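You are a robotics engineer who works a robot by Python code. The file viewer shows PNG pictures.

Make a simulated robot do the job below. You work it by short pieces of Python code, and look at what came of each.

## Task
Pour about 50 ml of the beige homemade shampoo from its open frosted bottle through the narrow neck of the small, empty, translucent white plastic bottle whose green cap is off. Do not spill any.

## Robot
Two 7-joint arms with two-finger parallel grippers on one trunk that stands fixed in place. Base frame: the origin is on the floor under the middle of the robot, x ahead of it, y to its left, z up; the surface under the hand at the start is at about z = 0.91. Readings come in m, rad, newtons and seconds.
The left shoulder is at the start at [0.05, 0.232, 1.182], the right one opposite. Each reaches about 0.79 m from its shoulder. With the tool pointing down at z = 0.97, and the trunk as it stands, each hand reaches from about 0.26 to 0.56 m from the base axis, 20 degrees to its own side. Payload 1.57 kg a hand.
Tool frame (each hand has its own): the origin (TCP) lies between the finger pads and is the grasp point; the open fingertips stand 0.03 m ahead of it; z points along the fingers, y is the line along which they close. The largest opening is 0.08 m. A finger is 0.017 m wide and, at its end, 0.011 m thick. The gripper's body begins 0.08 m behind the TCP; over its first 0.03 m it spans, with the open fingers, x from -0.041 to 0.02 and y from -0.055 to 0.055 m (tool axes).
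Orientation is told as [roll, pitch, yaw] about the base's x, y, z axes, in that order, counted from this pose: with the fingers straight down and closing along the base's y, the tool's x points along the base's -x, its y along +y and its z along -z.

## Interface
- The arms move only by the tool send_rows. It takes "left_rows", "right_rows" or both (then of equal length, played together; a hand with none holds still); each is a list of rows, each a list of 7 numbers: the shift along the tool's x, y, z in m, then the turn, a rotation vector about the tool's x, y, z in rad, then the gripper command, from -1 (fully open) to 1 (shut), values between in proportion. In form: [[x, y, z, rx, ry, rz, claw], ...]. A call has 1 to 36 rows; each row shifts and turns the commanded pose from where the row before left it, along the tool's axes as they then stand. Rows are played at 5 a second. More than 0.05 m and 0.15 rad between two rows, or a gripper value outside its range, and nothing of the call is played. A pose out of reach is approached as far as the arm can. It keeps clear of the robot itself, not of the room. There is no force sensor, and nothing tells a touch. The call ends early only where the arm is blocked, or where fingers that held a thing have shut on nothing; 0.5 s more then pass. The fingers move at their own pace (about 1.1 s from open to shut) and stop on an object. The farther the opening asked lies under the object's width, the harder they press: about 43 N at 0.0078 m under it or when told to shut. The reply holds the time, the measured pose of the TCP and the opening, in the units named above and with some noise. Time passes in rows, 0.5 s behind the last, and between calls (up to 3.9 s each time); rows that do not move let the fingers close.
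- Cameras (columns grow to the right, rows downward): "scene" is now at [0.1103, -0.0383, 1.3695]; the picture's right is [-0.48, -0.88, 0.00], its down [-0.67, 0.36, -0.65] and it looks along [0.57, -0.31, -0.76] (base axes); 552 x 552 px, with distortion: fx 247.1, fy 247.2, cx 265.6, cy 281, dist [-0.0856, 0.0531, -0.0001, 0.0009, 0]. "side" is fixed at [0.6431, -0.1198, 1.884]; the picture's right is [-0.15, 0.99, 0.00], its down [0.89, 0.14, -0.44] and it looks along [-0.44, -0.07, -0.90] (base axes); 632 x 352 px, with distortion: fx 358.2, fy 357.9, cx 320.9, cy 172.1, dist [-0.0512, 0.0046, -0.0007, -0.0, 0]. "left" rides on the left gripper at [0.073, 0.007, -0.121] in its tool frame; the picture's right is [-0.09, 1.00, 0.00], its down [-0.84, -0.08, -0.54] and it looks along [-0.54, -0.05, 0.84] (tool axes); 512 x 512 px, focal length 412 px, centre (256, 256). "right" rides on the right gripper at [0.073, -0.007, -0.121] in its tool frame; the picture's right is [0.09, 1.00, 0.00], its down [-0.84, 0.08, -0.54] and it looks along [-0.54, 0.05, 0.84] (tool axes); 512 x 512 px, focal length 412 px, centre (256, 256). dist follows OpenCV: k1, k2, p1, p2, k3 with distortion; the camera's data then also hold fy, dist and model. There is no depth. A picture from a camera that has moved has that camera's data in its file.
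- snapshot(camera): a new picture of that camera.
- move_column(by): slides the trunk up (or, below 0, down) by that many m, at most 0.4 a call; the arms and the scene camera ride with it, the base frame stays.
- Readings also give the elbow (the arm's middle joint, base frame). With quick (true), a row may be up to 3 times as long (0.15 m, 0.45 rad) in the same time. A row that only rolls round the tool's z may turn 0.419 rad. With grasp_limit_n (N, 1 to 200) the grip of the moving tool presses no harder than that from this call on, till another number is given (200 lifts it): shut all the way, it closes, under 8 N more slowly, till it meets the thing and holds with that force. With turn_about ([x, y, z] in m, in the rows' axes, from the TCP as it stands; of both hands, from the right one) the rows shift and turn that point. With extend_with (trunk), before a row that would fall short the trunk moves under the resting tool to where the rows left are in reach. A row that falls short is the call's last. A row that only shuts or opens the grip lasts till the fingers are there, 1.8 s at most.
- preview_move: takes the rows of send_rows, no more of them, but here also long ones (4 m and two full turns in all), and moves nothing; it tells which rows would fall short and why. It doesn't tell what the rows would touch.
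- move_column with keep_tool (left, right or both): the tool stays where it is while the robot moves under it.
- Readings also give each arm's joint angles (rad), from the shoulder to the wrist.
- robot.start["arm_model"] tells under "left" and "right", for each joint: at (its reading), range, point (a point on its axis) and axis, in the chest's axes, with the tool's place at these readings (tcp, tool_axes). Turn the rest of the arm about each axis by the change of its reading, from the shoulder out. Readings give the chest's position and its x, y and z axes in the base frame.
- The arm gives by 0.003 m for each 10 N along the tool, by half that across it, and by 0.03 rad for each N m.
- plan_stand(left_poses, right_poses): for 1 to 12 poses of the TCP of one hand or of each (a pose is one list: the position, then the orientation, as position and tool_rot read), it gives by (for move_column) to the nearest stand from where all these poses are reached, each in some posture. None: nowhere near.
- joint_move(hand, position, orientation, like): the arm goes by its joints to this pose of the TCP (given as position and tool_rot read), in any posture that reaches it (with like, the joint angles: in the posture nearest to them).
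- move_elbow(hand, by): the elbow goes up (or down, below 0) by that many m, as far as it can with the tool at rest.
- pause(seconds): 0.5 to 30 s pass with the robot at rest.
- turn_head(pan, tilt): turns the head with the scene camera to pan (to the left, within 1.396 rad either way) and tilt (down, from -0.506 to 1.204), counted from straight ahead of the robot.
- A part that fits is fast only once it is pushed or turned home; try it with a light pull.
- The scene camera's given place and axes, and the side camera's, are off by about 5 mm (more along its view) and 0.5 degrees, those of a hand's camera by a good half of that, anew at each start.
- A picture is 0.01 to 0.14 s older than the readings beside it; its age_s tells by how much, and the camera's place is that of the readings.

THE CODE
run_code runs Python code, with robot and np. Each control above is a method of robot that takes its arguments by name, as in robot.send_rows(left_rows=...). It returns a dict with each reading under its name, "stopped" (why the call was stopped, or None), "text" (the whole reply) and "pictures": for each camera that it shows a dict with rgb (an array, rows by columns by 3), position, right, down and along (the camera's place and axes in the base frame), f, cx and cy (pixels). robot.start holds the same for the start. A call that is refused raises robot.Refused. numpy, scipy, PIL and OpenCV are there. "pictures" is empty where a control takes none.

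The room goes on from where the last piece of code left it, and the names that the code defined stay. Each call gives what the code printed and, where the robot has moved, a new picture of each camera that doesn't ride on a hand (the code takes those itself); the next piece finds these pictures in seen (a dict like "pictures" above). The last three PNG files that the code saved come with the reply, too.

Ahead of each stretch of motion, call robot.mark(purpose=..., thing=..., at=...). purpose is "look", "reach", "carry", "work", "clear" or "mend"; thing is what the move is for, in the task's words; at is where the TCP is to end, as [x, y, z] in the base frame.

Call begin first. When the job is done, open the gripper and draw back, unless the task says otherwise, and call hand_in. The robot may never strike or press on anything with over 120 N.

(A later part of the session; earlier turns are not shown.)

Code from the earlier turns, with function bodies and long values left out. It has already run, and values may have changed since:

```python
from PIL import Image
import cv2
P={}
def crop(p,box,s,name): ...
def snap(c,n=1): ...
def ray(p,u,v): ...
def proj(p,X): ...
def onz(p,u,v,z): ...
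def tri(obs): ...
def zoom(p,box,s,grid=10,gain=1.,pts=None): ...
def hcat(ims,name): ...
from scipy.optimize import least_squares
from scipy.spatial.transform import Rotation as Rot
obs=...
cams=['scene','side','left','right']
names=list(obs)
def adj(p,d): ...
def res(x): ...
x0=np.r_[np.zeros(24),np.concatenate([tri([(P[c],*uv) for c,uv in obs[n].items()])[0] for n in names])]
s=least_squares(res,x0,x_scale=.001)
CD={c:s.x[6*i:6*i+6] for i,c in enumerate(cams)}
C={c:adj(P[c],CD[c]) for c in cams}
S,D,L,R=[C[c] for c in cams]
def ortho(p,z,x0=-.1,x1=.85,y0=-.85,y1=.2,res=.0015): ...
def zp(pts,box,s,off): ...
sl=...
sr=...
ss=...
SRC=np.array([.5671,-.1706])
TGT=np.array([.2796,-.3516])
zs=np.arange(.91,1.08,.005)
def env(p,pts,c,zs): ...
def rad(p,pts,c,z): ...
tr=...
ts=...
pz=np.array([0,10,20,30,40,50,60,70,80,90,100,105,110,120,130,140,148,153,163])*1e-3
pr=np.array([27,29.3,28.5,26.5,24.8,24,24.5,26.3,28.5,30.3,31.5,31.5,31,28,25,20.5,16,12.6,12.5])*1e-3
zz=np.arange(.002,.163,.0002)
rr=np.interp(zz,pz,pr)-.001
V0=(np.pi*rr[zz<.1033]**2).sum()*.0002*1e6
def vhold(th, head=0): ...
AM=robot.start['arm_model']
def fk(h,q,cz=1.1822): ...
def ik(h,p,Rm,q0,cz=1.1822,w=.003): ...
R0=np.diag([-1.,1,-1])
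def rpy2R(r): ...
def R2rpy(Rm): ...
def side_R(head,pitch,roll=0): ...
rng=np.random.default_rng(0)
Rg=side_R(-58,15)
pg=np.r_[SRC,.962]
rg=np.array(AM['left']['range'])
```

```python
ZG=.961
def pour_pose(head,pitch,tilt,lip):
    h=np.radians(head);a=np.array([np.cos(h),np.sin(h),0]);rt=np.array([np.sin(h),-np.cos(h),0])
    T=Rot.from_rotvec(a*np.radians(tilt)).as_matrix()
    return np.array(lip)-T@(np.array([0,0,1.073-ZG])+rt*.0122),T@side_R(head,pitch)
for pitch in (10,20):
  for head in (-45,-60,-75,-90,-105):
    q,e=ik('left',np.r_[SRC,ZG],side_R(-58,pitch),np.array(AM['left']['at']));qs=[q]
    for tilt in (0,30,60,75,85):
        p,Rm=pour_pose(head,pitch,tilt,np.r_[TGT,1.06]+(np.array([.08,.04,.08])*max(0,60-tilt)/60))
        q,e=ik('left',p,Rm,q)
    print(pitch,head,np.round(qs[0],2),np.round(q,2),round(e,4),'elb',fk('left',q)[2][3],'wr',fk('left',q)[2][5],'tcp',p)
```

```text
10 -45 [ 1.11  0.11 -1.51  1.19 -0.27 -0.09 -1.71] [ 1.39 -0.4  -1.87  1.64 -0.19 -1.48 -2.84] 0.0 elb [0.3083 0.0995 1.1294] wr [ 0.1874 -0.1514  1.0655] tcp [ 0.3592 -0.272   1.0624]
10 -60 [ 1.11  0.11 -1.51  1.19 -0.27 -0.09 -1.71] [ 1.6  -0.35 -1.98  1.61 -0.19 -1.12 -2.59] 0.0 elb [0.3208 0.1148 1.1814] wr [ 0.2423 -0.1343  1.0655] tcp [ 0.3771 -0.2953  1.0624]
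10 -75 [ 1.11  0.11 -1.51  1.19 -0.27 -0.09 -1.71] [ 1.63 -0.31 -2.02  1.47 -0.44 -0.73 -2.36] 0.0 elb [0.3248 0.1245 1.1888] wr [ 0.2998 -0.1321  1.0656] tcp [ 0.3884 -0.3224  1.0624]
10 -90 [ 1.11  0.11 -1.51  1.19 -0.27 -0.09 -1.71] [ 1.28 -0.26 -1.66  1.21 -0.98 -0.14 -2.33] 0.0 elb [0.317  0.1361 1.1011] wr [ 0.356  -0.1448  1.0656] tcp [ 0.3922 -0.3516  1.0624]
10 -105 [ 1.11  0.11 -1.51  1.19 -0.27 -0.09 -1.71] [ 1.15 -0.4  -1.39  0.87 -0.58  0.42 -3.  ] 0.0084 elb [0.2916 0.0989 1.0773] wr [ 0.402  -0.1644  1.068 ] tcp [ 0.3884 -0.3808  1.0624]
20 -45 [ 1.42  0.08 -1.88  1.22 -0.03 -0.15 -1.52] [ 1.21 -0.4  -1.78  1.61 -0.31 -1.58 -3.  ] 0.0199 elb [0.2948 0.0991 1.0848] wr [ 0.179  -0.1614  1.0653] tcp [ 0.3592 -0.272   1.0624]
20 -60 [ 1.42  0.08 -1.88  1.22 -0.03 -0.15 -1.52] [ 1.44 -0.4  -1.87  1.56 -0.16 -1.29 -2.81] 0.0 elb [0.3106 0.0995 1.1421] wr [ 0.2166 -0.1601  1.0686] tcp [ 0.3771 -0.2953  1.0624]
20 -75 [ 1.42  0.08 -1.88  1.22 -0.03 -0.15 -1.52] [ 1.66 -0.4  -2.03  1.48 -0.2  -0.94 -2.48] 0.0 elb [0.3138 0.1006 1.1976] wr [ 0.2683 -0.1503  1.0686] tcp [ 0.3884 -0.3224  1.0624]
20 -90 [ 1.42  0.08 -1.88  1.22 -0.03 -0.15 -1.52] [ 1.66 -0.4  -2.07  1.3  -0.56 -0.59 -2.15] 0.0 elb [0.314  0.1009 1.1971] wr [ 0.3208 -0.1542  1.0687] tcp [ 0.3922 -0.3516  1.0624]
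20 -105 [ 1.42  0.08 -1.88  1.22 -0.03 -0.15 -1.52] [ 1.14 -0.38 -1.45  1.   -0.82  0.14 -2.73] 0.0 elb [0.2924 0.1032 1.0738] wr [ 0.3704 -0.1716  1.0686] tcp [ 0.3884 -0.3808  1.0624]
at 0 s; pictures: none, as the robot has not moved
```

```python
CAMT={'left':(np.array([.073,.007,-.121]),),'right':(np.array([.073,-.007,-.121]),)}
def view_pose(az,el,dist,roll,aim):
    a,e=np.radians([az,el]);c=aim+dist*np.array([np.cos(a)*np.cos(e),np.sin(a)*np.cos(e),np.sin(e)])
    al=(aim-c)/dist;dn=np.array([0,0,1.])-al*al[2];dn/=np.linalg.norm(dn);rt=np.cross(dn,al)
    B=np.stack([rt,dn,al],1)@Rot.from_rotvec([0,0,np.radians(roll)]).as_matrix()
    Bt=R0.T@np.stack([P['right'][k] for k in('right','down','along')],1)
    Rm=Rot.from_matrix(B@Bt.T).as_matrix();return c-Rm@CAMT['right'][0],Rm,c
qr0=np.array(AM['right']['at'])
for az in (205,220,235):
  for el,dist in ((15,.27),(22,.27)):
    for roll in (-25,0,25):
        p,Rm,c=view_pose(az,el,dist,roll,np.r_[TGT,1.047])
        q,e=ik('right',p,Rm,qr0)
        print(az,el,roll,np.round(q,2),round(e,4),'d',round(np.linalg.norm(q-qr0),2),'tcp',np.round(p,3),'cam',np.round(c,3),'elb',np.round(fk('right',q)[2][3],3))
ql0=np.array(AM['left']['at']);Rg=side_R(-58,14);pg=np.r_[SRC,ZG];ppre=pg-.1*Rg[:,2]
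q1,e=ik('left',ppre,Rg,ql0);print(q1,e)
for t in np.linspace(0,1,9):
    a,b,pts=fk('left',ql0+(q1-ql0)*t);print(a,b[:,2],pts[5])
print('bowl',tri([(S,470,262),(D,200,150)]))
zoom(P['scene'],(380,130,552,360),4,grid=20).save('a.png')
```

```text
205 15 -25 [ 2.59  2.08 -1.27  2.51 -1.05  2.01 -3.  ] 0.1192 d 2.91 tcp [ 0.167 -0.406  1.077] cam [ 0.043 -0.462  1.117] elb [-0.021 -0.499  1.078]
205 15 0 [ 2.62  2.37 -1.4   2.51 -1.08  2.01 -3.  ] 0.0586 d 3.0 tcp [ 0.166 -0.404  1.076] cam [ 0.043 -0.462  1.117] elb [-0.052 -0.451  1.013]
205 15 25 [ 2.54  2.52 -1.5   2.31 -1.04  2.01 -3.  ] 0.0147 d 2.95 tcp [ 0.165 -0.403  1.077] cam [ 0.043 -0.462  1.117] elb [-0.079 -0.42   0.995]
205 22 -25 [-0.66  1.14  1.89  2.51 -1.07  2.01 -3.  ] 0.0991 d 2.38 tcp [ 0.171 -0.404  1.092] cam [ 0.053 -0.457  1.148] elb [-0.02  -0.508  1.102]
205 22 0 [ 2.52  2.3  -1.38  2.51 -1.09  2.01 -3.  ] 0.0397 d 2.91 tcp [ 0.17  -0.402  1.091] cam [ 0.053 -0.457  1.148] elb [-0.059 -0.464  1.036]
205 22 25 [ 2.37  2.42 -1.45  2.29 -1.01  1.96 -3.  ] 0.0003 d 2.79 tcp [ 0.17  -0.401  1.092] cam [ 0.053 -0.457  1.148] elb [-0.097 -0.441  1.034]
220 15 -25 [-0.28  1.13  1.61  2.51 -1.    2.01 -3.  ] 0.1536 d 2.06 tcp [ 0.185 -0.433  1.077] cam [ 0.08  -0.519  1.117] elb [ 0.019 -0.507  1.079]
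220 15 0 [-0.41  0.9   1.56  2.46 -1.04  2.01 -3.  ] 0.1056 d 2.2 tcp [ 0.184 -0.432  1.076] cam [ 0.08  -0.519  1.117] elb [-0.016 -0.476  1.029]
220 15 25 [ 2.6   2.32 -1.65  2.2  -0.98  2.01 -3.  ] 0.0605 d 3.06 tcp [ 0.183 -0.431  1.077] cam [ 0.08  -0.519  1.117] elb [-0.045 -0.462  1.023]
220 22 -25 [-0.36  1.22  1.59  2.51 -1.02  2.01 -3.  ] 0.1382 d 2.02 tcp [ 0.188 -0.43   1.092] cam [ 0.088 -0.513  1.148] elb [ 0.021 -0.515  1.105]
220 22 0 [-0.5   1.    1.58  2.44 -1.04  2.01 -3.  ] 0.0905 d 2.18 tcp [ 0.187 -0.429  1.091] cam [ 0.088 -0.513  1.148] elb [-0.019 -0.491  1.057]
220 22 25 [ 2.49  2.22 -1.61  2.18 -0.98  2.01 -3.  ] 0.045 d 2.95 tcp [ 0.186 -0.428  1.092] cam [ 0.088 -0.513  1.148] elb [-0.049 -0.478  1.053]
235 15 -25 [ 0.04  1.15  1.31  2.51 -0.93  2.01 -3.  ] 0.1965 d 1.77 tcp [ 0.209 -0.455  1.077] cam [ 0.13  -0.565  1.117] elb [ 0.06  -0.509  1.079]
235 15 0 [-0.22  1.01  1.33  2.39 -0.98  2.01 -3.  ] 0.1538 d 1.91 tcp [ 0.208 -0.454  1.076] cam [ 0.13  -0.565  1.117] elb [ 0.024 -0.492  1.045]
235 15 25 [ 2.72  2.17 -1.85  2.12 -0.93  2.01 -3.  ] 0.1084 d 3.27 tcp [ 0.206 -0.453  1.077] cam [ 0.13  -0.565  1.117] elb [-0.006 -0.486  1.043]
235 22 -25 [ 0.06  1.25  1.2   2.51 -0.95  2.01 -3.  ] 0.1843 d 1.65 tcp [ 0.212 -0.451  1.092] cam [ 0.136 -0.557  1.148] elb [ 0.062 -0.517  1.107]
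235 22 0 [-0.28  1.11  1.32  2.39 -0.99  2.01 -3.  ] 0.1412 d 1.86 tcp [ 0.21  -0.45   1.091] cam [ 0.136 -0.557  1.148] elb [ 0.023 -0.505  1.072]
235 22 25 [ 2.63  2.07 -1.81  2.12 -0.93  2.01 -3.  ] 0.0955 d 3.19 tcp [ 0.209 -0.449  1.092] cam [ 0.136 -0.557  1.148] elb [-0.006 -0.5    1.071]
[ 1.3162  0.4551 -1.7397  1.6938 -0.2349 -0.2703 -1.5369] 0.00016507831606858277
[ 0.2845 -0.0063  1.3782] [-0.0002 -0.0021 -1.    ] [ 0.2846 -0.0059  1.5882]
[ 0.3288 -0.0467  1.3317] [-0.0991 -0.2472 -0.9639] [0.3496 0.0052 1.5342]
[ 0.3645 -0.0842  1.2892] [-0.1781 -0.4791 -0.8595] [0.402  0.0164 1.4697]
[ 0.3965 -0.1151  1.2501] [-0.2074 -0.6801 -0.7031] [0.4401 0.0277 1.3977]
[ 0.4278 -0.1362  1.2113] [-0.1673 -0.8349 -0.5244] [0.463  0.0391 1.3214]
[ 0.459  -0.1451  1.1686] [-0.0541 -0.9316 -0.3596] [0.4705 0.0505 1.2441]
[ 0.4877 -0.1402  1.1177] [ 0.1182 -0.9626 -0.2436] [0.463  0.0619 1.1688]
[ 0.5088 -0.1211  1.0563] [ 0.3203 -0.9256 -0.2016] [0.4416 0.0733 1.0986]
[ 0.5158 -0.0883  0.9852] [ 0.5138 -0.8231 -0.2421] [0.4079 0.0846 1.036 ]
bowl (array([ 0.2192, -0.5162,  1.0536]), [array([-5.5,  0.7]), array([-1.3, -2.7])])
at 0 s; pictures: a.png
```

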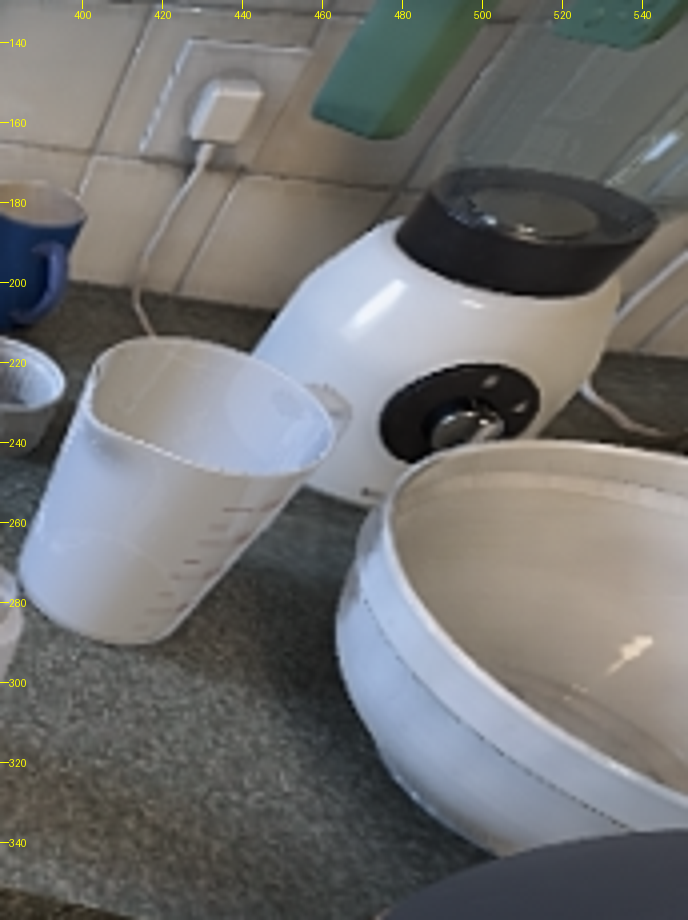

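```python
BT={h:Rot.from_matrix(np.array(m).T).as_matrix() for h,m in {'left':[[-.09,1,0],[-.84,-.08,-.54],[-.54,-.05,.84]],'right':[[.09,1,0],[-.84,.08,-.54],[-.54,.05,.84]]}.items()}
def cam_of(h,p,Rm):
    B=Rm@BT[h];return dict(position=p+Rm@CAMT[h][0],right=B[:,0],down=B[:,1],along=B[:,2],f=412.5,cx=256,cy=256)
from scipy.optimize import minimize
from scipy.ndimage import distance_transform_edt,map_coordinates
m=np.zeros((912,912),np.uint8);cv2.fillPoly(m,[np.array([(0,0),(511,0),(511,300),(390,180),(362,200),(362,240),(440,400),(100,385),(170,215),(165,165),(135,165),(0,310)])+200],1)
sdf=distance_transform_edt(m)-distance_transform_edt(1-m)
key=np.array([[TGT[0]+r*np.cos(a),TGT[1]+r*np.sin(a),z] for z,r in((.91,.03),(.96,.03),(1.02,.024),(1.08,.014)) for a in np.arange(8)*np.pi/4])
rgr=np.array(AM['right']['range'])
def evalq(q,cz):
    p,Rm,pts=fk('right',q,cz);c=cam_of('right',p,Rm)
    dep=(key-c['position'])@c['along'];uv=proj(c,key)
    vis=map_coordinates(sdf,[np.clip(uv[:,1]+200,0,911),np.clip(uv[:,0]+200,0,911)],order=1)-1000*(dep<.05)
    v=np.r_[TGT,.93]-c['position'];sens=.4125*np.linalg.norm(v[:2])/(v@v)
    hp=p+np.array([[0,.05,.03],[0,-.05,.03],[.1,0,-.12],[-.04,0,-.08],[0,.06,-.08],[0,-.06,-.08]])@Rm.T
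    return p,Rm,pts,c,vis.min(),sens,hp
def cost(q,cz,wt):
    p,Rm,pts,c,vis,sens,hp=evalq(q,cz)
    dm=np.linalg.norm(hp-np.r_[TGT,1.07],axis=1).min();dl=np.linalg.norm(hp-np.array([.25,-.25,1.08]),axis=1).min()
    return -sens+wt*np.sum((q-qr0)**2)+1e-3*max(0,15-vis)**2+300*max(0,1.115-hp[:,2].min())**2+300*max(0,.11-dm)**2+300*max(0,.13-dl)**2+300*max(0,1.15-pts[3,2])**2+300*max(0,1.15-pts[5,2])**2
sols=[]
for cz in (1.182,1.10):
  for wt in (.3,.1,.03):
    best=None
    for k in range(5):
        s=minimize(cost,qr0+rng.normal(0,.3,7)*(k>0),args=(cz,wt),bounds=[(a+.12,b-.12) for a,b in rgr],method='SLSQP')
        if best is None or s.fun<best.fun:best=s
    q=best.x;p,Rm,pts,c,vis,sens,hp=evalq(q,cz);sols.append((q,cz))
    print(cz,wt,np.round(q,2),'sens',round(sens,2),'vis',round(vis),'tcp',np.round(p,3),'z',np.round(Rm[:,2],2),'cam',np.round(c['position'],3),'elb',np.round(pts[3],3),'wr',np.round(pts[5],3))
```

```text
1.182 0.3 [ 0.18  1.74 -0.    1.33 -0.5   1.89 -2.88] sens 0.55 vis 15 tcp [ 0.327 -0.441  1.169] z [ 0.    0.8  -0.61] cam [ 0.254 -0.531  1.25 ] elb [ 0.061 -0.522  1.234] wr [ 0.327 -0.608  1.296]
1.182 0.1 [ 0.41  2.03 -0.41  1.35 -0.77  1.89 -2.88] sens 0.52 vis 15 tcp [ 0.263 -0.534  1.156] z [-0.05  0.42 -0.91] cam [ 0.203 -0.556  1.282] elb [ 0.018 -0.5    1.302] wr [ 0.272 -0.622  1.346]
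1.182 0.03 [ 1.62  2.45  1.24  2.39  0.31  1.89 -1.81] sens 0.75 vis 15 tcp [-0.001 -0.196  1.136] z [ 0.8  -0.31 -0.52] cam [-0.139 -0.161  1.138] elb [-0.188 -0.406  1.176] wr [-0.168 -0.13   1.245]
1.1 0.3 [ 0.75  2.44  0.49  2.35 -0.45  1.89 -2.57] sens 0.59 vis 15 tcp [ 0.128 -0.285  1.159] z [ 0.14 -0.32 -0.94] cam [ 0.04  -0.265  1.268] elb [-0.093 -0.416  1.281] wr [ 0.098 -0.217  1.355]
1.1 0.1 [ 0.98  2.07  0.64  2.39 -0.38  1.81 -2.46] sens 0.67 vis 15 tcp [ 0.118 -0.252  1.163] z [ 0.49  0.01 -0.87] cam [ 0.001 -0.286  1.236] elb [-0.066 -0.486  1.198] wr [ 0.014 -0.255  1.346]
1.1 0.03 [ 1.41  2.41  0.93  2.39 -0.1   1.89 -2.09] sens 0.77 vis 15 tcp [ 0.035 -0.226  1.143] z [ 0.75 -0.31 -0.59] cam [-0.102 -0.198  1.159] elb [-0.175 -0.417  1.15 ] wr [-0.121 -0.162  1.267]
at 0 s; pictures: none, as the robot has not moved
```

```python
print('blender collar',[onz(S,512,187,z) for z in (1.04,1.07,1.1)],'side cam body',onz(D,133,183,.93),onz(D,112,209,.93))
print('jug rim',[onz(D,u,v,1.06) for u,v in [(155,177),(180,157),(202,185),(175,198)]],[onz(S,u,v,1.06) for u,v in [(402,228),(425,214),(463,238),(440,248)]])
print('bowl rim',[onz(S,u,v,1.03) for u,v in [(476,262),(510,241),(530,338)]],[onz(D,u,v,1.03) for u,v in [(219,115),(205,141),(175,151),(140,140)]])
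def cost2(q,cz,wt):
    p,Rm,pts,c,vis,sens,hp=evalq(q,cz);v=np.r_[TGT,1.05]-c['position'];sm=.4125*np.linalg.norm(v[:2])/(v@v)
    db=np.linalg.norm(np.vstack([hp,pts[3:]])[:,:2]-[.33,-.78],axis=1).min()
    return cost(q,cz,wt)-.4*sm+300*max(0,.22-db)**2+300*max(0,c['position'][1]+.45)**2
sols=[]
for cz in (1.182,1.13):
  for wt in (.3,.12):
    best=None
    for k in range(7):
        s=minimize(cost2,np.array([.18,1.74,0,1.6,-.5,1.89,-2.8])+rng.normal(0,.3,7)*(k>0),args=(cz,wt),bounds=[(a+.1,b-.1) for a,b in rgr],method='SLSQP')
        if best is None or s.fun<best.fun:best=s
    q=best.x;p,Rm,pts,c,vis,sens,hp=evalq(q,cz);sols.append((q,cz))
    print(cz,wt,np.round(q,2),'sens',round(sens,2),'vis',round(vis),'tcp',np.round(p,3),'z',np.round(Rm[:,2],2),'cam',np.round(c['position'],3),'elb',np.round(pts[3],3),'wr',np.round(pts[5],3),proj(c,[np.r_[TGT,.91],np.r_[TGT,1.047]]).round().ravel())
```

```text
blender collar [array([ 0.346 , -0.9256,  1.04  ]), array([ 0.325 , -0.8448,  1.07  ]), array([ 0.3039, -0.764 ,  1.1   ])] side cam body [ 0.3033 -0.7341  0.93  ] [ 0.391  -0.7644  0.93  ]
jug rim [array([ 0.3245, -0.5991,  1.06  ]), array([ 0.2584, -0.5535,  1.06  ]), array([ 0.3273, -0.4715,  1.06  ]), array([ 0.3722, -0.5283,  1.06  ])] [array([ 0.3452, -0.4861,  1.06  ]), array([ 0.3568, -0.5753,  1.06  ]), array([ 0.2628, -0.5717,  1.06  ]), array([ 0.2653, -0.5023,  1.06  ])]
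bowl rim [array([ 0.2172, -0.5743,  1.03  ]), array([ 0.2222, -0.7018,  1.03  ]), array([ 0.078, -0.48 ,  1.03 ])] [array([ 0.0941, -0.5016,  1.03  ]), array([ 0.1849, -0.516 ,  1.03  ]), array([ 0.2284, -0.5893,  1.03  ]), array([ 0.2093, -0.7005,  1.03  ])]
1.182 0.3 [ 0.23  1.72  0.08  1.49 -0.71  1.91 -2.9 ] sens 0.49 vis 15 tcp [ 0.317 -0.428  1.164] z [-0.04  0.64 -0.77] cam [ 0.249 -0.508  1.259] elb [ 0.059 -0.523  1.232] wr [ 0.326 -0.563  1.326] [128.  57. 230.  75.]
1.182 0.12 [ 0.32  1.72  0.01  1.5  -0.71  1.91 -2.9 ] sens 0.5 vis 15 tcp [ 0.315 -0.429  1.164] z [-0.03  0.64 -0.77] cam [ 0.246 -0.509  1.257] elb [ 0.056 -0.523  1.229] wr [ 0.322 -0.563  1.325] [129.  57. 232.  77.]
1.13 0.3 [ 0.4   1.87 -0.05  1.47 -0.58  1.91 -2.9 ] sens 0.51 vis 15 tcp [ 0.3   -0.431  1.164] z [ 0.03  0.63 -0.77] cam [ 0.223 -0.508  1.256] elb [ 0.036 -0.514  1.216] wr [ 0.294 -0.565  1.327] [134.  57. 236.  88.]
1.13 0.12 [ 0.67  1.85 -0.26  1.52 -0.59  1.91 -2.9 ] sens 0.55 vis 15 tcp [ 0.286 -0.434  1.165] z [ 0.07  0.65 -0.76] cam [ 0.204 -0.512  1.251] elb [ 0.018 -0.517  1.201] wr [ 0.27  -0.571  1.324] [130.  57. 235. 100.]
at 0 s; pictures: none, as the robot has not moved
```

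```python
from scipy.spatial.transform import Slerp
CMD={'left':(np.array([.2849,-.0063,1.3783]),rpy2R([-.001,0,.001])),'right':(np.array([.2236,-.3448,1.3077]),R0.copy())}
def mkrows(h,poses,g):
    p,Rm=CMD[h];rows=[];g=np.broadcast_to(g,(len(poses),))
    for (p2,R2),gi in zip(poses,g):
        rows.append([float(x) for x in np.r_[Rm.T@(p2-p),Rot.from_matrix(Rm.T@R2).as_rotvec(),gi]]);p,Rm=p2,R2
    a=np.array(rows);assert np.linalg.norm(a[:,:3],axis=1).max()<.05 and np.linalg.norm(a[:,3:6],axis=1).max()<.15,(np.linalg.norm(a[:,:3],axis=1).max(),np.linalg.norm(a[:,3:6],axis=1).max())
    return rows
def go(left=None,right=None,gl=-1,gr=-1,quiet=False,**kw):
    global last
    a={}
    if left:a['left_rows']=mkrows('left',left,gl)
    if right:a['right_rows']=mkrows('right',right,gr)
    last=robot.send_rows(**a,**kw)
    if left:CMD['left']=left[-1]
    if right:CMD['right']=right[-1]
    if not quiet or last['stopped']:
        print(last['text'])
        for h in('left','right'):print(h,'err',np.array(last[h+'_position'])-CMD[h][0],Rot.from_matrix(rpy2R(last[h+'_tool_rot'])@CMD[h][1].T).as_rotvec())
    return last
def ease(n,k=.25):
    t=(np.arange(n)+.5)/n;v=np.minimum(1,np.minimum(t,1-t)/k);return np.cumsum(v)/v.sum()
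def bez(pts,t):
    pts=[np.array(p,float) for p in pts]
    while len(pts)>1:pts=[a+(b-a)*t for a,b in zip(pts,pts[1:])]
    return pts[0]
def slerp(A,B,t):return Rot.from_rotvec(Rot.from_matrix(B@A.T).as_rotvec()*t).as_matrix()@A
def orth(M):return Rot.from_matrix(M).as_matrix()
Rg=side_R(-58,14);pg=np.r_[SRC,ZG];ppre=pg-.095*Rg[:,2]
q1,e=ik('left',ppre,Rg,ql0)
print(Rot.from_matrix(Rg@CMD['left'][1].T).as_rotvec())
reach=[(bez([CMD['left'][0],[.38,0,1.25],ppre-.06*Rg[:,2]+[0,0,.03],ppre],t),slerp(CMD['left'][1],Rg,min(1,t*1.12))) for t in ease(25,.2)]
q=ql0
for p,Rm in reach[::2]:
    q,e=ik('left',p,Rm,q);print(np.round(p,3),np.round(q,2),round(e,4),np.round(fk('left',q)[2][5],3))
print(robot.preview_move(left_rows=mkrows('left',reach+[(ppre+(pg-ppre)*t,Rg) for t in ease(5)],-1))['text'])
for wt in (.06,.04):
    s=minimize(cost2,np.array([.8,1.8,-.3,1.7,-.6,1.89,-2.8]),args=(1.182,wt),bounds=[(a+.1,b-.1) for a,b in rgr],method='SLSQP')
    q=s.x;p,Rm,pts,c,vis,sens,hp=evalq(q,1.182);sols.append((q,1.182))
    print(wt,np.round(q,2),'sens',round(sens,2),'vis',round(vis),'tcp',np.round(p,3),'z',np.round(Rm[:,2],2),'cam',np.round(c['position'],3),'elb',np.round(pts[3],3),'wr',np.round(pts[5],3),proj(c,[np.r_[TGT,.91],np.r_[TGT,1.047]]).round().ravel())
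```

```text
[-1.3732  0.7614  1.7569]
[ 0.286 -0.006  1.376] [ 2.72  0.02 -1.78  1.02 -0.45  2.   -1.99] 0.0 [ 0.287 -0.004  1.586]
[ 0.298 -0.006  1.36 ] [ 2.69  0.08 -1.8   1.1  -0.43  1.91 -1.92] 0.0 [0.305 0.009 1.57 ]
[ 0.321 -0.006  1.326] [ 2.63  0.18 -1.86  1.25 -0.39  1.71 -1.79] 0.0 [0.338 0.036 1.531]
[ 0.35  -0.009  1.281] [ 2.55  0.3  -1.93  1.42 -0.37  1.45 -1.67] 0.0 [0.372 0.068 1.475]
[ 0.378 -0.014  1.233] [ 2.47  0.39 -2.01  1.57 -0.36  1.18 -1.57] 0.0 [0.398 0.096 1.411]
[ 0.406 -0.022  1.185] [ 2.37  0.46 -2.08  1.69 -0.34  0.89 -1.5 ] 0.0 [0.415 0.117 1.342]
[ 0.432 -0.031  1.138] [ 2.24  0.5  -2.13  1.77 -0.32  0.6  -1.46] 0.0 [0.424 0.131 1.272]
[ 0.456 -0.042  1.094] [ 2.07  0.53 -2.14  1.82 -0.28  0.32 -1.44] 0.0 [0.425 0.135 1.204]
[ 0.477 -0.054  1.055] [ 1.86  0.54 -2.07  1.83 -0.25  0.07 -1.43] 0.0 [0.419 0.129 1.141]
[ 0.495 -0.067  1.022] [ 1.61  0.53 -1.94  1.81 -0.28 -0.17 -1.39] 0.0 [0.408 0.113 1.086]
[ 0.509 -0.081  0.998] [ 1.42  0.48 -1.84  1.75 -0.34 -0.31 -1.35] 0.0 [0.402 0.092 1.049]
[ 0.516 -0.089  0.987] [ 1.38  0.44 -1.82  1.69 -0.37 -0.29 -1.34] 0.0 [0.408 0.083 1.038]
[ 0.518 -0.092  0.984] [ 1.37  0.43 -1.81  1.67 -0.37 -0.28 -1.34] 0.0 [0.41  0.08  1.035]
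every row is in reach
0.06 [ 1.69  2.47 -1.23  2.07 -0.53  1.52 -2.9 ] sens 0.74 vis 14 tcp [ 0.185 -0.415  1.166] z [ 0.56  0.63 -0.53] cam [ 0.057 -0.456  1.207] elb [-0.167 -0.431  1.162] wr [ 0.067 -0.547  1.277] [ 52.  55. 183. 139.]
0.04 [ 1.47  2.38 -1.32  1.79 -0.32  1.59 -2.9 ] sens 0.72 vis 15 tcp [ 0.188 -0.463  1.168] z [ 0.54  0.74 -0.41] cam [ 0.064 -0.51   1.217] elb [-0.149 -0.448  1.207] wr [ 0.076 -0.618  1.255] [ 46. 102. 186. 124.]
at 0 s; pictures: scene, side
```

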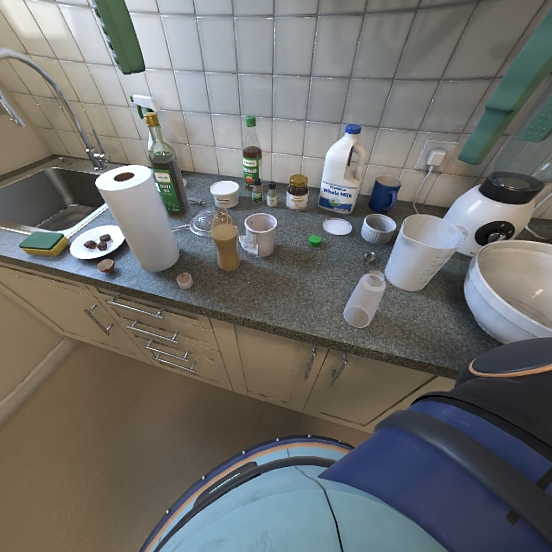

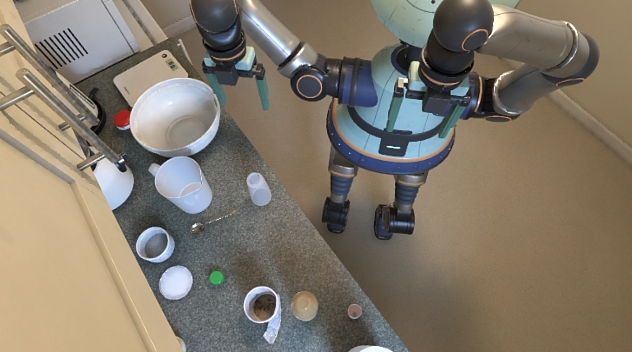

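```python
robot.mark(purpose='reach',thing='frosted bottle of shampoo',at=[float(x) for x in pg])
go(left=reach,gl=-1)
L1=snap('left',5);print({k:v for k,v in L1.items() if k!='rgb'})
def rings(c,zr,n=40):return np.array([[c[0]+r*np.cos(a),c[1]+r*np.sin(a),z] for z,r in zr for a in np.arange(n)*2*np.pi/n])
zoom(L1,(0,0,512,512),2,grid=50,pts=proj(adj(L1,CD['left']),rings(SRC,[(.91,.027),(.96,.024),(1.0133,.0305),(1.073,.0125)]))).save('a.png')
```

```text
time: 5.5
left_position: [0.5184, -0.0929, 0.9846]
left_tool_rot: [0.001, 1.321, 2.124]
left_grip_width: 0.0797
left_joint angles: [1.379, 0.426, -1.817, 1.674, -0.361, -0.278, -1.349]
left_elbow: [0.3206, 0.336, 1.1265]
right_position: [0.2236, -0.3451, 1.3075]
right_tool_rot: [0.0, 0.0, 0.0]
right_grip_width: 0.0798
right_joint angles: [0.374, 2.327, 0.353, 1.789, -0.599, 2.009, -2.698]
right_elbow: [-0.0084, -0.4414, 1.3809]
left joints allow a turn about the tool's z of: [2.793, -4.887]
trunk travel left (down, up): [-0.35, 0.092]
chest position: [-0.0008, 0.0006, 1.1825]
chest axes: [[1.0, 0.0, 0.0], [0.0, 1.0, 0.0], [0.0, 0.0, 1.0]]
head pan, tilt: [-0.499, 0.859]
left err [ 0.0001 -0.0005  0.0006] [ 0.0045  0.0031 -0.0063]
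right err [ 0.     -0.0003 -0.0002] [0. 0. 0.]
{'position': array([ 0.4596, -0.0126,  1.0851]), 'right': array([-0.8598, -0.5027, -0.0895]), 'down': array([-0.3183,  0.6646, -0.676 ]), 'along': array([ 0.3993, -0.5528, -0.7314]), 'f': 412.5, 'cx': 256.0, 'cy': 256.0, 'age_s': 0.046, 'std': np.float64(3.0413569379812118)}
at 6 s; pictures: scene, side, a.png
```

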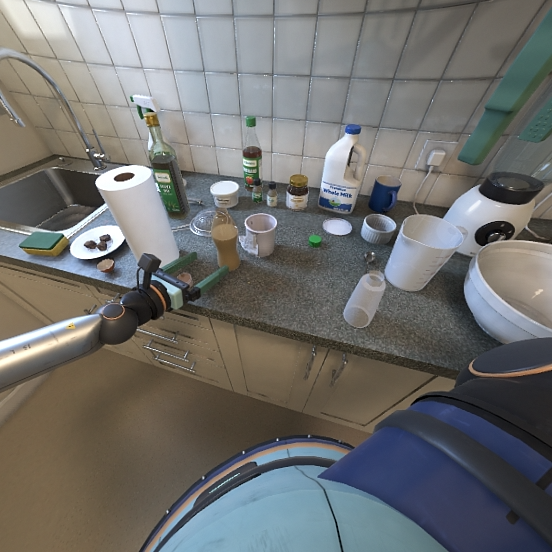

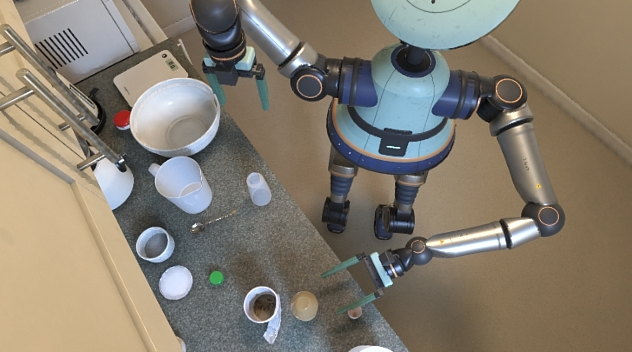

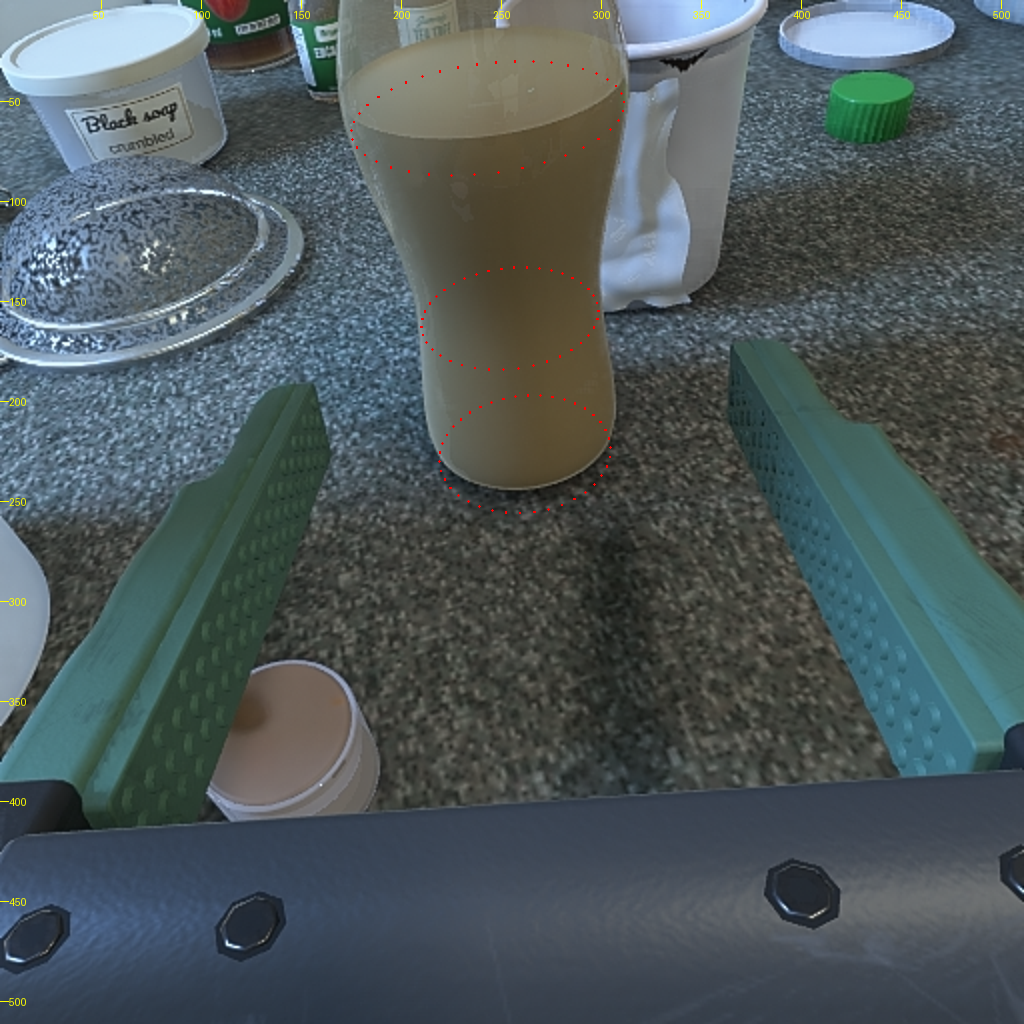

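```python
st1=last;S1=snap('scene',3);D1=snap('side',3)
def meas(r,h):return np.array(r[h+'_position']),rpy2R(r[h+'_tool_rot'])
tips=np.array([[x,y,.03] for x in(.0085,-.0085) for y in(-.051,-.04,.04,.051)])
pl,Rl=meas(st1,'left');prr,Rr=meas(st1,'right');TL=pl+tips@Rl.T;TR=prr+tips@Rr.T
hcat([zoom(L1,(160,0,325,255),4),zoom(L1,(385,0,485,80),5),zoom(L1,(95,320,200,415),4)],'a.png')
hcat([zoom(S1,(165,240,240,300),8,pts=proj(S,TL)),zoom(D1,(312,255,365,325),8,pts=proj(D,TL)),zoom(D1,(205,85,280,120),6,pts=proj(D,TR))],'b.png')
hcat([zoom(L1,(120,180,180,250),6,pts=proj(L1,TL)),zoom(L1,(350,160,410,230),6,pts=proj(L1,TL)),zoom(P['right'],(120,160,180,230),6,pts=proj(P['right'],TR)),zoom(P['right'],(350,180,410,250),6,pts=proj(P['right'],TR))],'c.png')
print(Rl.T@(L1['position']-pl), Rl.T@np.stack([L1[k] for k in('right','down','along')],1))
```

```text
[ 0.0729  0.008  -0.121 ] [[-0.0927 -0.8362 -0.5406]
 [ 0.9957 -0.0778 -0.0501]
 [-0.0002 -0.5429  0.8398]]
at 6 s; pictures: a.png, b.png, c.png
```

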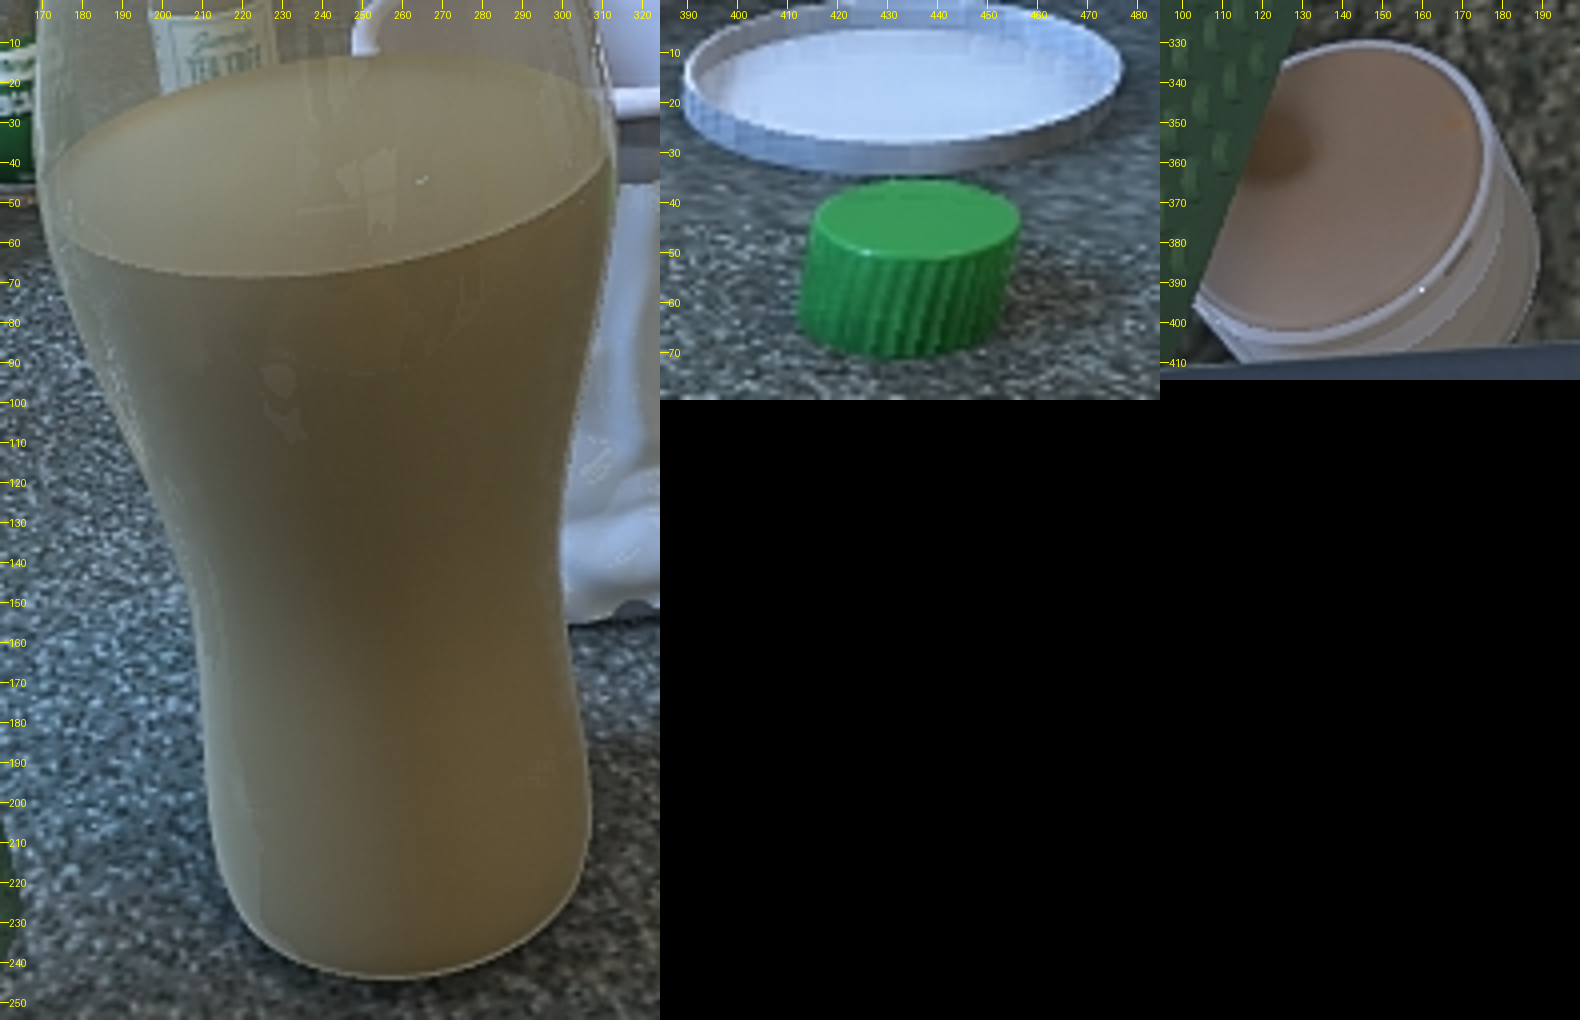

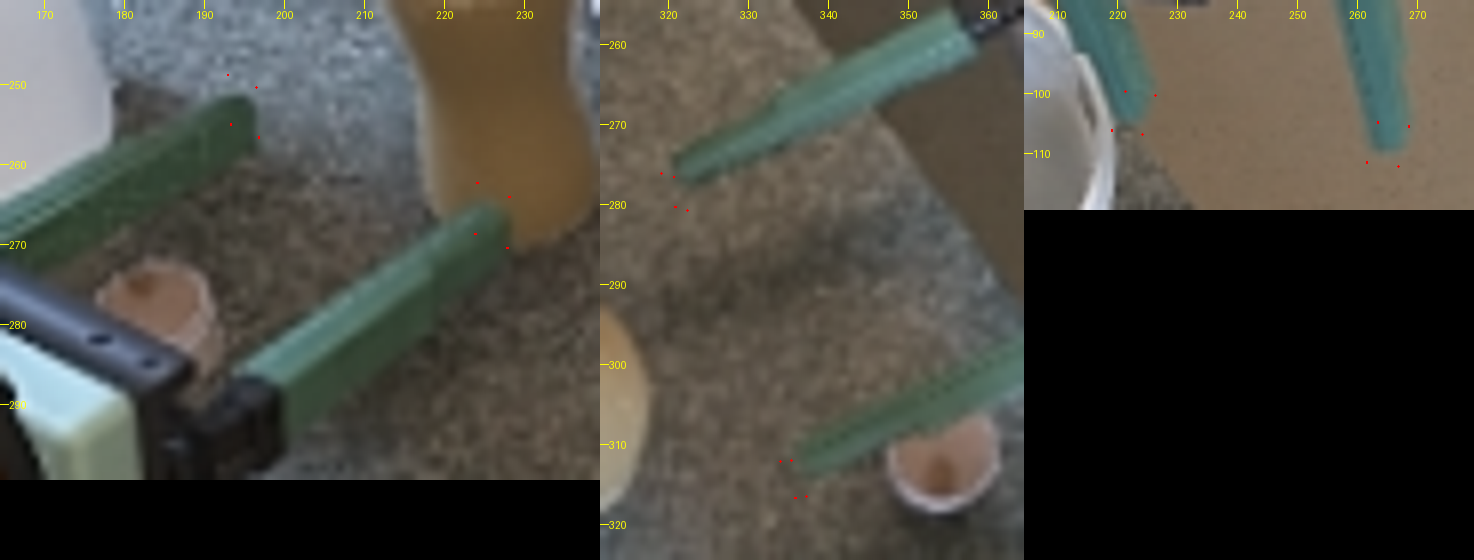

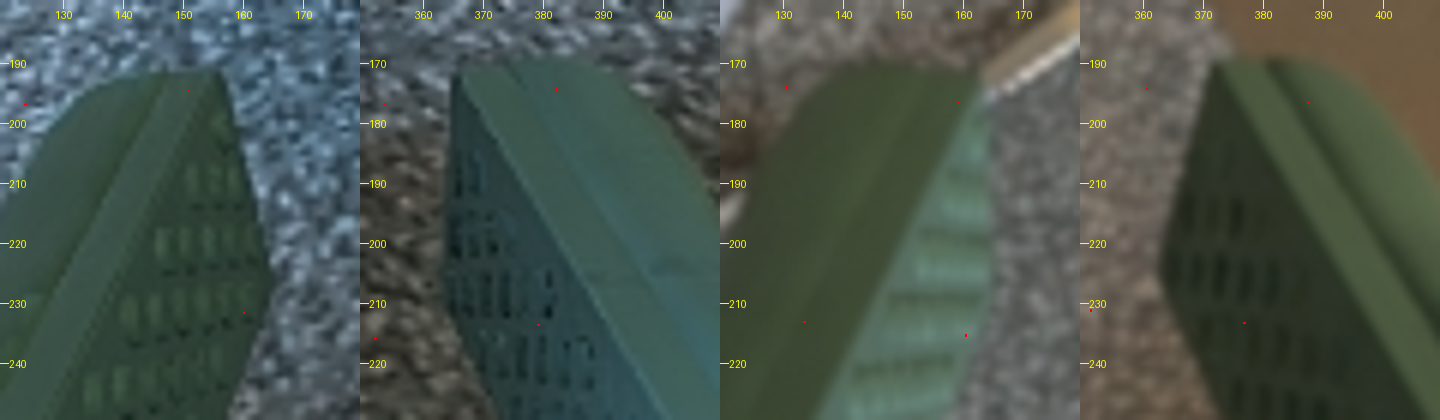

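```python
V={'S':('scene',P['scene']),'D':('side',P['side']),'L':('left',P['left']),'R':('right',P['right']),'L1':('left',L1)}
# params
PR={'sx':.567,'sy':-.171,'tx':.28,'ty':-.352,'gx':.527,'gy':-.415,'px':.553,'py':-.049,'z_liq':1.016,'r_liq':.0305,'z_sm':1.075,'r_sm':.0125,'z_tb':.913,'r_tb':.0267,'z_tn':1.034,'r_tn':.0138,'z_tm':1.048,'r_tm':.0138,'z_ts':1.027,'r_ts':.023,'z_g':.93,'r_g':.017,'z_p':.935,'r_p':.016,'tipz':.03,'tipw':.0085}
CIR={'liq':'s','sm':'s','tb':'t','tn':'t','tm':'t','ts':'t','g':'g','p':'p'}
CEN=[('S','g',314.6,238.2),('D','g',215.5,277),('L','g',21.2,248.3),('R','g',191.2,281),('L1','g',435.8,43.2),('S','p',183.6,277.6),('D','p',354.3,310.5),
('S','sm',220.7,209.8),('L','sm',156.7,315.2),('R','sm',366.5,386.5),('D','sm',302,302.5),('D','tb',261.5,196.7),('S','tn',374,280.5),('D','tn',254,179),('S','tm',376.3,275.3),('D','tm',253.2,177.5),('R','tm',245,152)]
EDG=[('L','liq',zp([(632,470),(770,336),(955,490),(805,608)],(135,230),8,550)),
('L1','liq',zp([(45,200),(150,100),(410,54),(560,85),(610,140),(500,230),(250,277),(110,255)],(160,0),4,0)),
('S','liq',zp([(116,385),(255,289),(372,358),(230,451)],(200,195),10,0)),
('R','liq',zp([(1180,490),(1350,361),(1474,460),(1310,586)],(320,285),7,1070)),
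('R','tb',zp([(1390,97),(1212,265),(1565,275)],(212,80),8,1104)),
('S','tb',zp([(95,545),(190,468),(338,600),(250,673)],(335,260),10,0)),
('R','ts',zp([(1192,510),(1380,330),(1565,515),(1375,692)],(212,80),8,1104)),
('S','ts',zp([(267,195),(400,312),(505,255),(340,136)],(335,260),10,0)),
('R','tn',zp([(1263,520),(1375,410),(1489,530),(1375,633)],(212,80),8,1104)),
('L','sm',zp([(656,680),(735,742),(802,690)],(135,230),8,550)),
('L1','p',zp([(1285,66),(1365,44),(1450,72),(1488,160),(1425,285),(1300,335),(1200,300)],(95,320),4,1160)),
('L','p',zp([(1044,240),(1145,152),(1246,240),(1145,326)],(228,222),10,950))]
TIP={'left':[(1,-1,156,191),(-1,-1,165,226),(1,1,365,171),(-1,1,362.5,208)],'right':[(1,-1,163,171.5),(-1,-1,165,208),(1,1,371.7,189),(-1,1,362.3,225)]}
BT={'left':orth(np.array([[-.0927,-.8362,-.5406],[.9957,-.0778,-.0501],[0,-.5429,.8398]])),'right':orth(np.array([[.0927,-.8362,-.5406],[.9957,.0778,.0501],[0,-.5429,.8398]]))}
EXT=[('S',pl,Rl,(1,-.04),196,252),('S',pl,Rl,(-1,-.04),196.5,257.5),('S',pl,Rl,(0,.043),226,267.5),('D',pl,Rl,(0,.043),321.7,276),('D',pl,Rl,(0,-.043),336.5,312.7),('D',prr,Rr,(-1,.043),264.5,109.5),('D',prr,Rr,(-1,-.043),222.5,104.8)]
def BA():
    global CV,CD,PR
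    keys=list(PR);vs=list(V)
    def unpack(x):
        cd={c:x[6*i:6*i+6] for i,c in enumerate(cams)};vd={v:x[24+6*i:30+6*i] for i,v in enumerate(vs)}
        return cd,vd,dict(zip(keys,x[24+6*len(vs):])),{v:adj(V[v][1],cd[V[v][0]]+vd[v]) for v in vs}
    x0=np.r_[np.zeros(24+6*len(vs)),[PR[k] for k in keys]]
    def res(x,pr_=False):
        cd,vd,q,cv=unpack(x);r=[]
        for i,c in enumerate(cams):
            k=1 if i<2 else .6;r+=list(cd[c][:3]/(np.array([.003,.003,.005])*k))+list(cd[c][3:]/(.006*k))
        for v in vs:r+=list(vd[v][:3]/.0005)+list(vd[v][3:]/.001)
        r+=list((x-x0)[24+6*len(vs):]/.03)
        cen=lambda n:np.array([q[CIR[n]+'x'],q[CIR[n]+'y'],q['z_'+n]])
        for v,n,u,w in CEN:
            e=(proj(cv[v],cen(n))[0]-[u,w]);r+=list(e/.5)
            if pr_:print(v,n,e.round(1),end='; ')
        for v,n,pts in EDG:
            c=cen(n);a=np.linspace(0,2*np.pi,121);uv=proj(cv[v],c+q['r_'+n]*np.stack([np.cos(a),np.sin(a),0*a],1));pts=np.array(pts)
            mid=(uv[1:]+uv[:-1])/2;i=np.linalg.norm(mid[None]-pts[:,None],axis=2).argmin(1);t=uv[i+1]-uv[i];t/=np.linalg.norm(t,axis=1)[:,None];d=pts-uv[i]
            e=t[:,0]*d[:,1]-t[:,1]*d[:,0];r+=list(e/.5)
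            if pr_:print(v,n,e.round(1),end='; ')
        for h in TIP:
            c=adj(cam_of(h,np.zeros(3),np.eye(3)),cd[h])
            for sx,sy,u,w in TIP[h]:r+=list((proj(c,[sx*q['tipw'],sy*.0399,q['tipz']])[0]-[u,w])/.8)
        for v,p,Rm,(sx,y),u,w in EXT:
            e=proj(cv[v],p+Rm@[sx*q['tipw'],y,q['tipz']])[0]-[u,w];r+=list(e/.8)
            if pr_:print(v,'tip',e.round(1),end='; ')
        return np.array(r)
    s=least_squares(res,x0,x_scale=.001,loss='soft_l1',f_scale=2,max_nfev=40);res(s.x,True)
    CD,vd,PR,CV=unpack(s.x);print('\n',s.cost,CD);print({k:round(float(v),4) for k,v in PR.items()})
BA()
```

```text
S g [0.1 0. ]; D g [0.1 0.2]; L g [ 0.2 -0.3]; R g [-0.2 -0. ]; L1 g [-0.1 -0.2]; S p [ 0.1 -0.4]; D p [-0.6 -0.2]; S sm [-0.  -0.1]; L sm [-0.   0.1]; R sm [-0.2 -0.1]; D sm [0.2 0.2]; D tb [-0.4 -0.1]; S tn [-0.4  0.1]; D tn [0.2 0.6]; S tm [ 0.2 -0.5]; D tm [-0.  -0.5]; R tm [ 0.3 -1.3]; L liq [-0.9  0.2 -0.7  0.4]; L1 liq [ 0.2  0.5  0.3 -0.9  0.7  0.   0.3 -0.4]; S liq [-0.3  0.3 -0.6 -0.4]; R liq [-0.2  0.9 -1.7  0.3]; R tb [-0.4  0.3  0.1]; S tb [-0.1 -0.1 -0.   0.2]; R ts [ 0.1  0.2  0.6 -0.1]; S ts [-0.5 -0.5 -0.5 -0.2]; R tn [ 0.   0.3 -0.  -0.3]; L sm [-0.3  0.1  0.2]; L1 p [-0.1  0.3 -0.1 -0.2  0.4 -0.3  0. ]; L p [ 0.1  0.3  0.  -0. ]; S tip [ 0.2 -0.1]; S tip [-0.   0.1]; S tip [-1.  -0.1]; D tip [0.7 1.8]; D tip [-0. -1.]; D tip [-0.6 -0. ]; D tip [ 1.  -0.4]; 
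 43.861210373146086 {'scene': array([-0.0038, -0.0036,  0.0053,  0.0065, -0.0043, -0.0004]), 'side': array([ 0.0012,  0.0014,  0.0015, -0.0051, -0.0021,  0.0002]), 'left': array([-0.0019,  0.0024,  0.0042,  0.0009, -0.0019,  0.0035]), 'right': array([-0.0048,  0.0022,  0.004 , -0.0016,  0.0049,  0.0004])}
{'sx': 0.5706, 'sy': -0.172, 'tx': 0.2839, 'ty': -0.3532, 'gx': 0.5309, 'gy': -0.4165, 'px': 0.5565, 'py': -0.0509, 'z_liq': 1.0138, 'r_liq': 0.0307, 'z_sm': 1.0723, 'r_sm': 0.0123, 'z_tb': 0.9105, 'r_tb': 0.0267, 'z_tn': 1.0293, 'r_tn': 0.0139, 'z_tm': 1.0452, 'r_tm': 0.0138, 'z_ts': 1.026, 'r_ts': 0.0226, 'z_g': 0.9275, 'r_g': 0.017, 'z_p': 0.9335, 'r_p': 0.016, 'tipz': 0.029, 'tipw': 0.0078}
at 6 s; pictures: none, as the robot has not moved
```

```python
SRC=np.array([PR['sx'],PR['sy']]);TGT=np.array([PR['tx'],PR['ty']])
l_=zp([(38,10),(34,100),(38,200),(60,280),(100,365),(140,450),(172,530),(192,610),(200,700),(205,790),(213,860),(245,925),(310,968),(390,981)],(160,0),4,0)
r_=zp([(592,10),(612,90),(617,180),(607,270),(587,360),(568,450),(559,530),(564,610),(578,700),(592,790),(588,860),(555,920),(480,968)],(160,0),4,0)
print(np.round((zs-.91)*1000))
for p,pts in [(CV['L1'],l_),(CV['L1'],r_),(CV['L'],sl),(CV['R'],sr),(CV['S'],ss)]:
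    print(np.round(env(p,pts,SRC,zs).min(0)*1000,1))
print('src in tool',Rl.T@(np.r_[SRC,ZG]-pl))
```

```text
[  0.   5.  10.  15.  20.  25.  30.  35.  40.  45.  50.  55.  60.  65.  70.  75.  80.  85.  90.  95. 100. 105. 110. 115. 120. 125. 130. 135. 140.
 145. 150. 155. 160. 165. 170.]
[ 25.3  28.6  28.8  29.1  27.8  28.   27.6  25.9  26.   26.2  24.3  25.   25.2  24.9  27.7  26.5  28.8  29.   30.6  31.3  32.8  31.5  32.5  29.7
  28.1  29.9  42.   58.4  76.3  94.9 113.8 133.  152.2 171.6 191. ]
[ 26.1  28.8  29.3  29.   29.8  27.8  27.   27.9  26.2  25.3  26.6  24.9  25.5  26.5  26.5  29.5  28.5  31.   30.7  33.3  31.8  32.7  31.6  29.2
  32.6  43.4  57.5  73.1  89.3 106.  122.8 139.8 156.9 174.  191.2]
[26.4 27.6 28.3 27.7 27.1 25.7 24.8 24.3 24.4 23.9 23.3 23.2 23.8 24.8 26.1 26.7 27.8 28.7 29.9 30.4 30.4 30.9 29.7 29.  27.6 25.8 23.9 22.7 20.2
 18.5 16.8 14.5 12.6 12.3 13.6]
[27.3 28.3 29.3 29.4 27.9 27.1 27.1 27.9 27.4 26.1 25.3 25.  25.7 27.3 29.6 29.3 28.8 29.3 30.6 32.8 31.7 31.3 31.6 29.  27.5 27.2 25.3 22.1 20.2
 18.8 14.6 12.3 13.1 13.5 15.9]
[27.1 29.2 29.8 29.8 28.5 28.2 28.6 26.3 23.8 22.7 22.9 24.5 26.  24.7 24.7 26.1 28.7 29.8 29.5 30.6 32.1 31.3 31.3 30.2 27.6 25.  24.4 23.3 20.6
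 17.1 16.  14.7 12.4 11.3 15.2]
src in tool [ 0.0005 -0.0029  0.0976]
at 6 s; pictures: none, as the robot has not moved
```

```python
ZG=.962;pg=np.r_[SRC,ZG]
robot.mark(purpose='reach',thing='frosted bottle of shampoo',at=[float(x) for x in pg])
p0=CMD['left'][0]
ps=[(p0+(pg-p0)*t,Rg) for t in ease(7,.35)]+[(pg,Rg)]*2
go(left=ps,gl=[-1,-1,-1,-1,-1,-.9,-.8,-.7,1],grasp_limit_n=22)
stg=last;L2=snap('left',4);S2=snap('scene',3);R2=snap('right',5);D2=snap('side',3)
rs=rings(SRC,[(.9105,.0265),(PR['z_liq'],.0307),(PR['z_sm'],.0123)])
zoom(L2,(0,0,512,512),1.8,grid=50,pts=proj(adj(L2,CD['left']),rs)).save('a.png')
hcat([zoom(S2,(180,195,280,285),7,pts=proj(adj(S2,CD['scene']),rs[::2])),zoom(R2,(300,270,410,400),5,pts=proj(adj(R2,CD['right']),rs[::2]))],'b.png')
```

```text
time: 8.5
left_position: [0.5699, -0.172, 0.9611]
left_tool_rot: [-0.009, 1.327, 2.115]
left_grip_width: 0.0505
left_joint angles: [1.271, 0.099, -1.717, 1.189, -0.424, -0.126, -1.339]
left_elbow: [0.3297, 0.2428, 1.0917]
right_position: [0.2237, -0.3451, 1.3074]
right_tool_rot: [0.0, 0.0, 0.0]
right_grip_width: 0.0798
right_joint angles: [0.374, 2.325, 0.353, 1.789, -0.599, 2.009, -2.698]
right_elbow: [-0.0067, -0.4426, 1.3824]
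left joints allow a turn about the tool's z of: [2.967, -4.189]
trunk travel left (down, up): [-0.35, 0.092]
chest position: [-0.0008, 0.0006, 1.1825]
chest axes: [[1.0, 0.0, 0.0], [0.0, 1.0, 0.0], [0.0, 0.0, 1.0]]
head pan, tilt: [-0.499, 0.859]
left err [-0.0007  0.     -0.0009] [ 0.0007 -0.0021 -0.0056]
right err [ 0.0001 -0.0003 -0.0003] [0. 0. 0.]
at 9 s; pictures: scene, side, a.png, b.png
```

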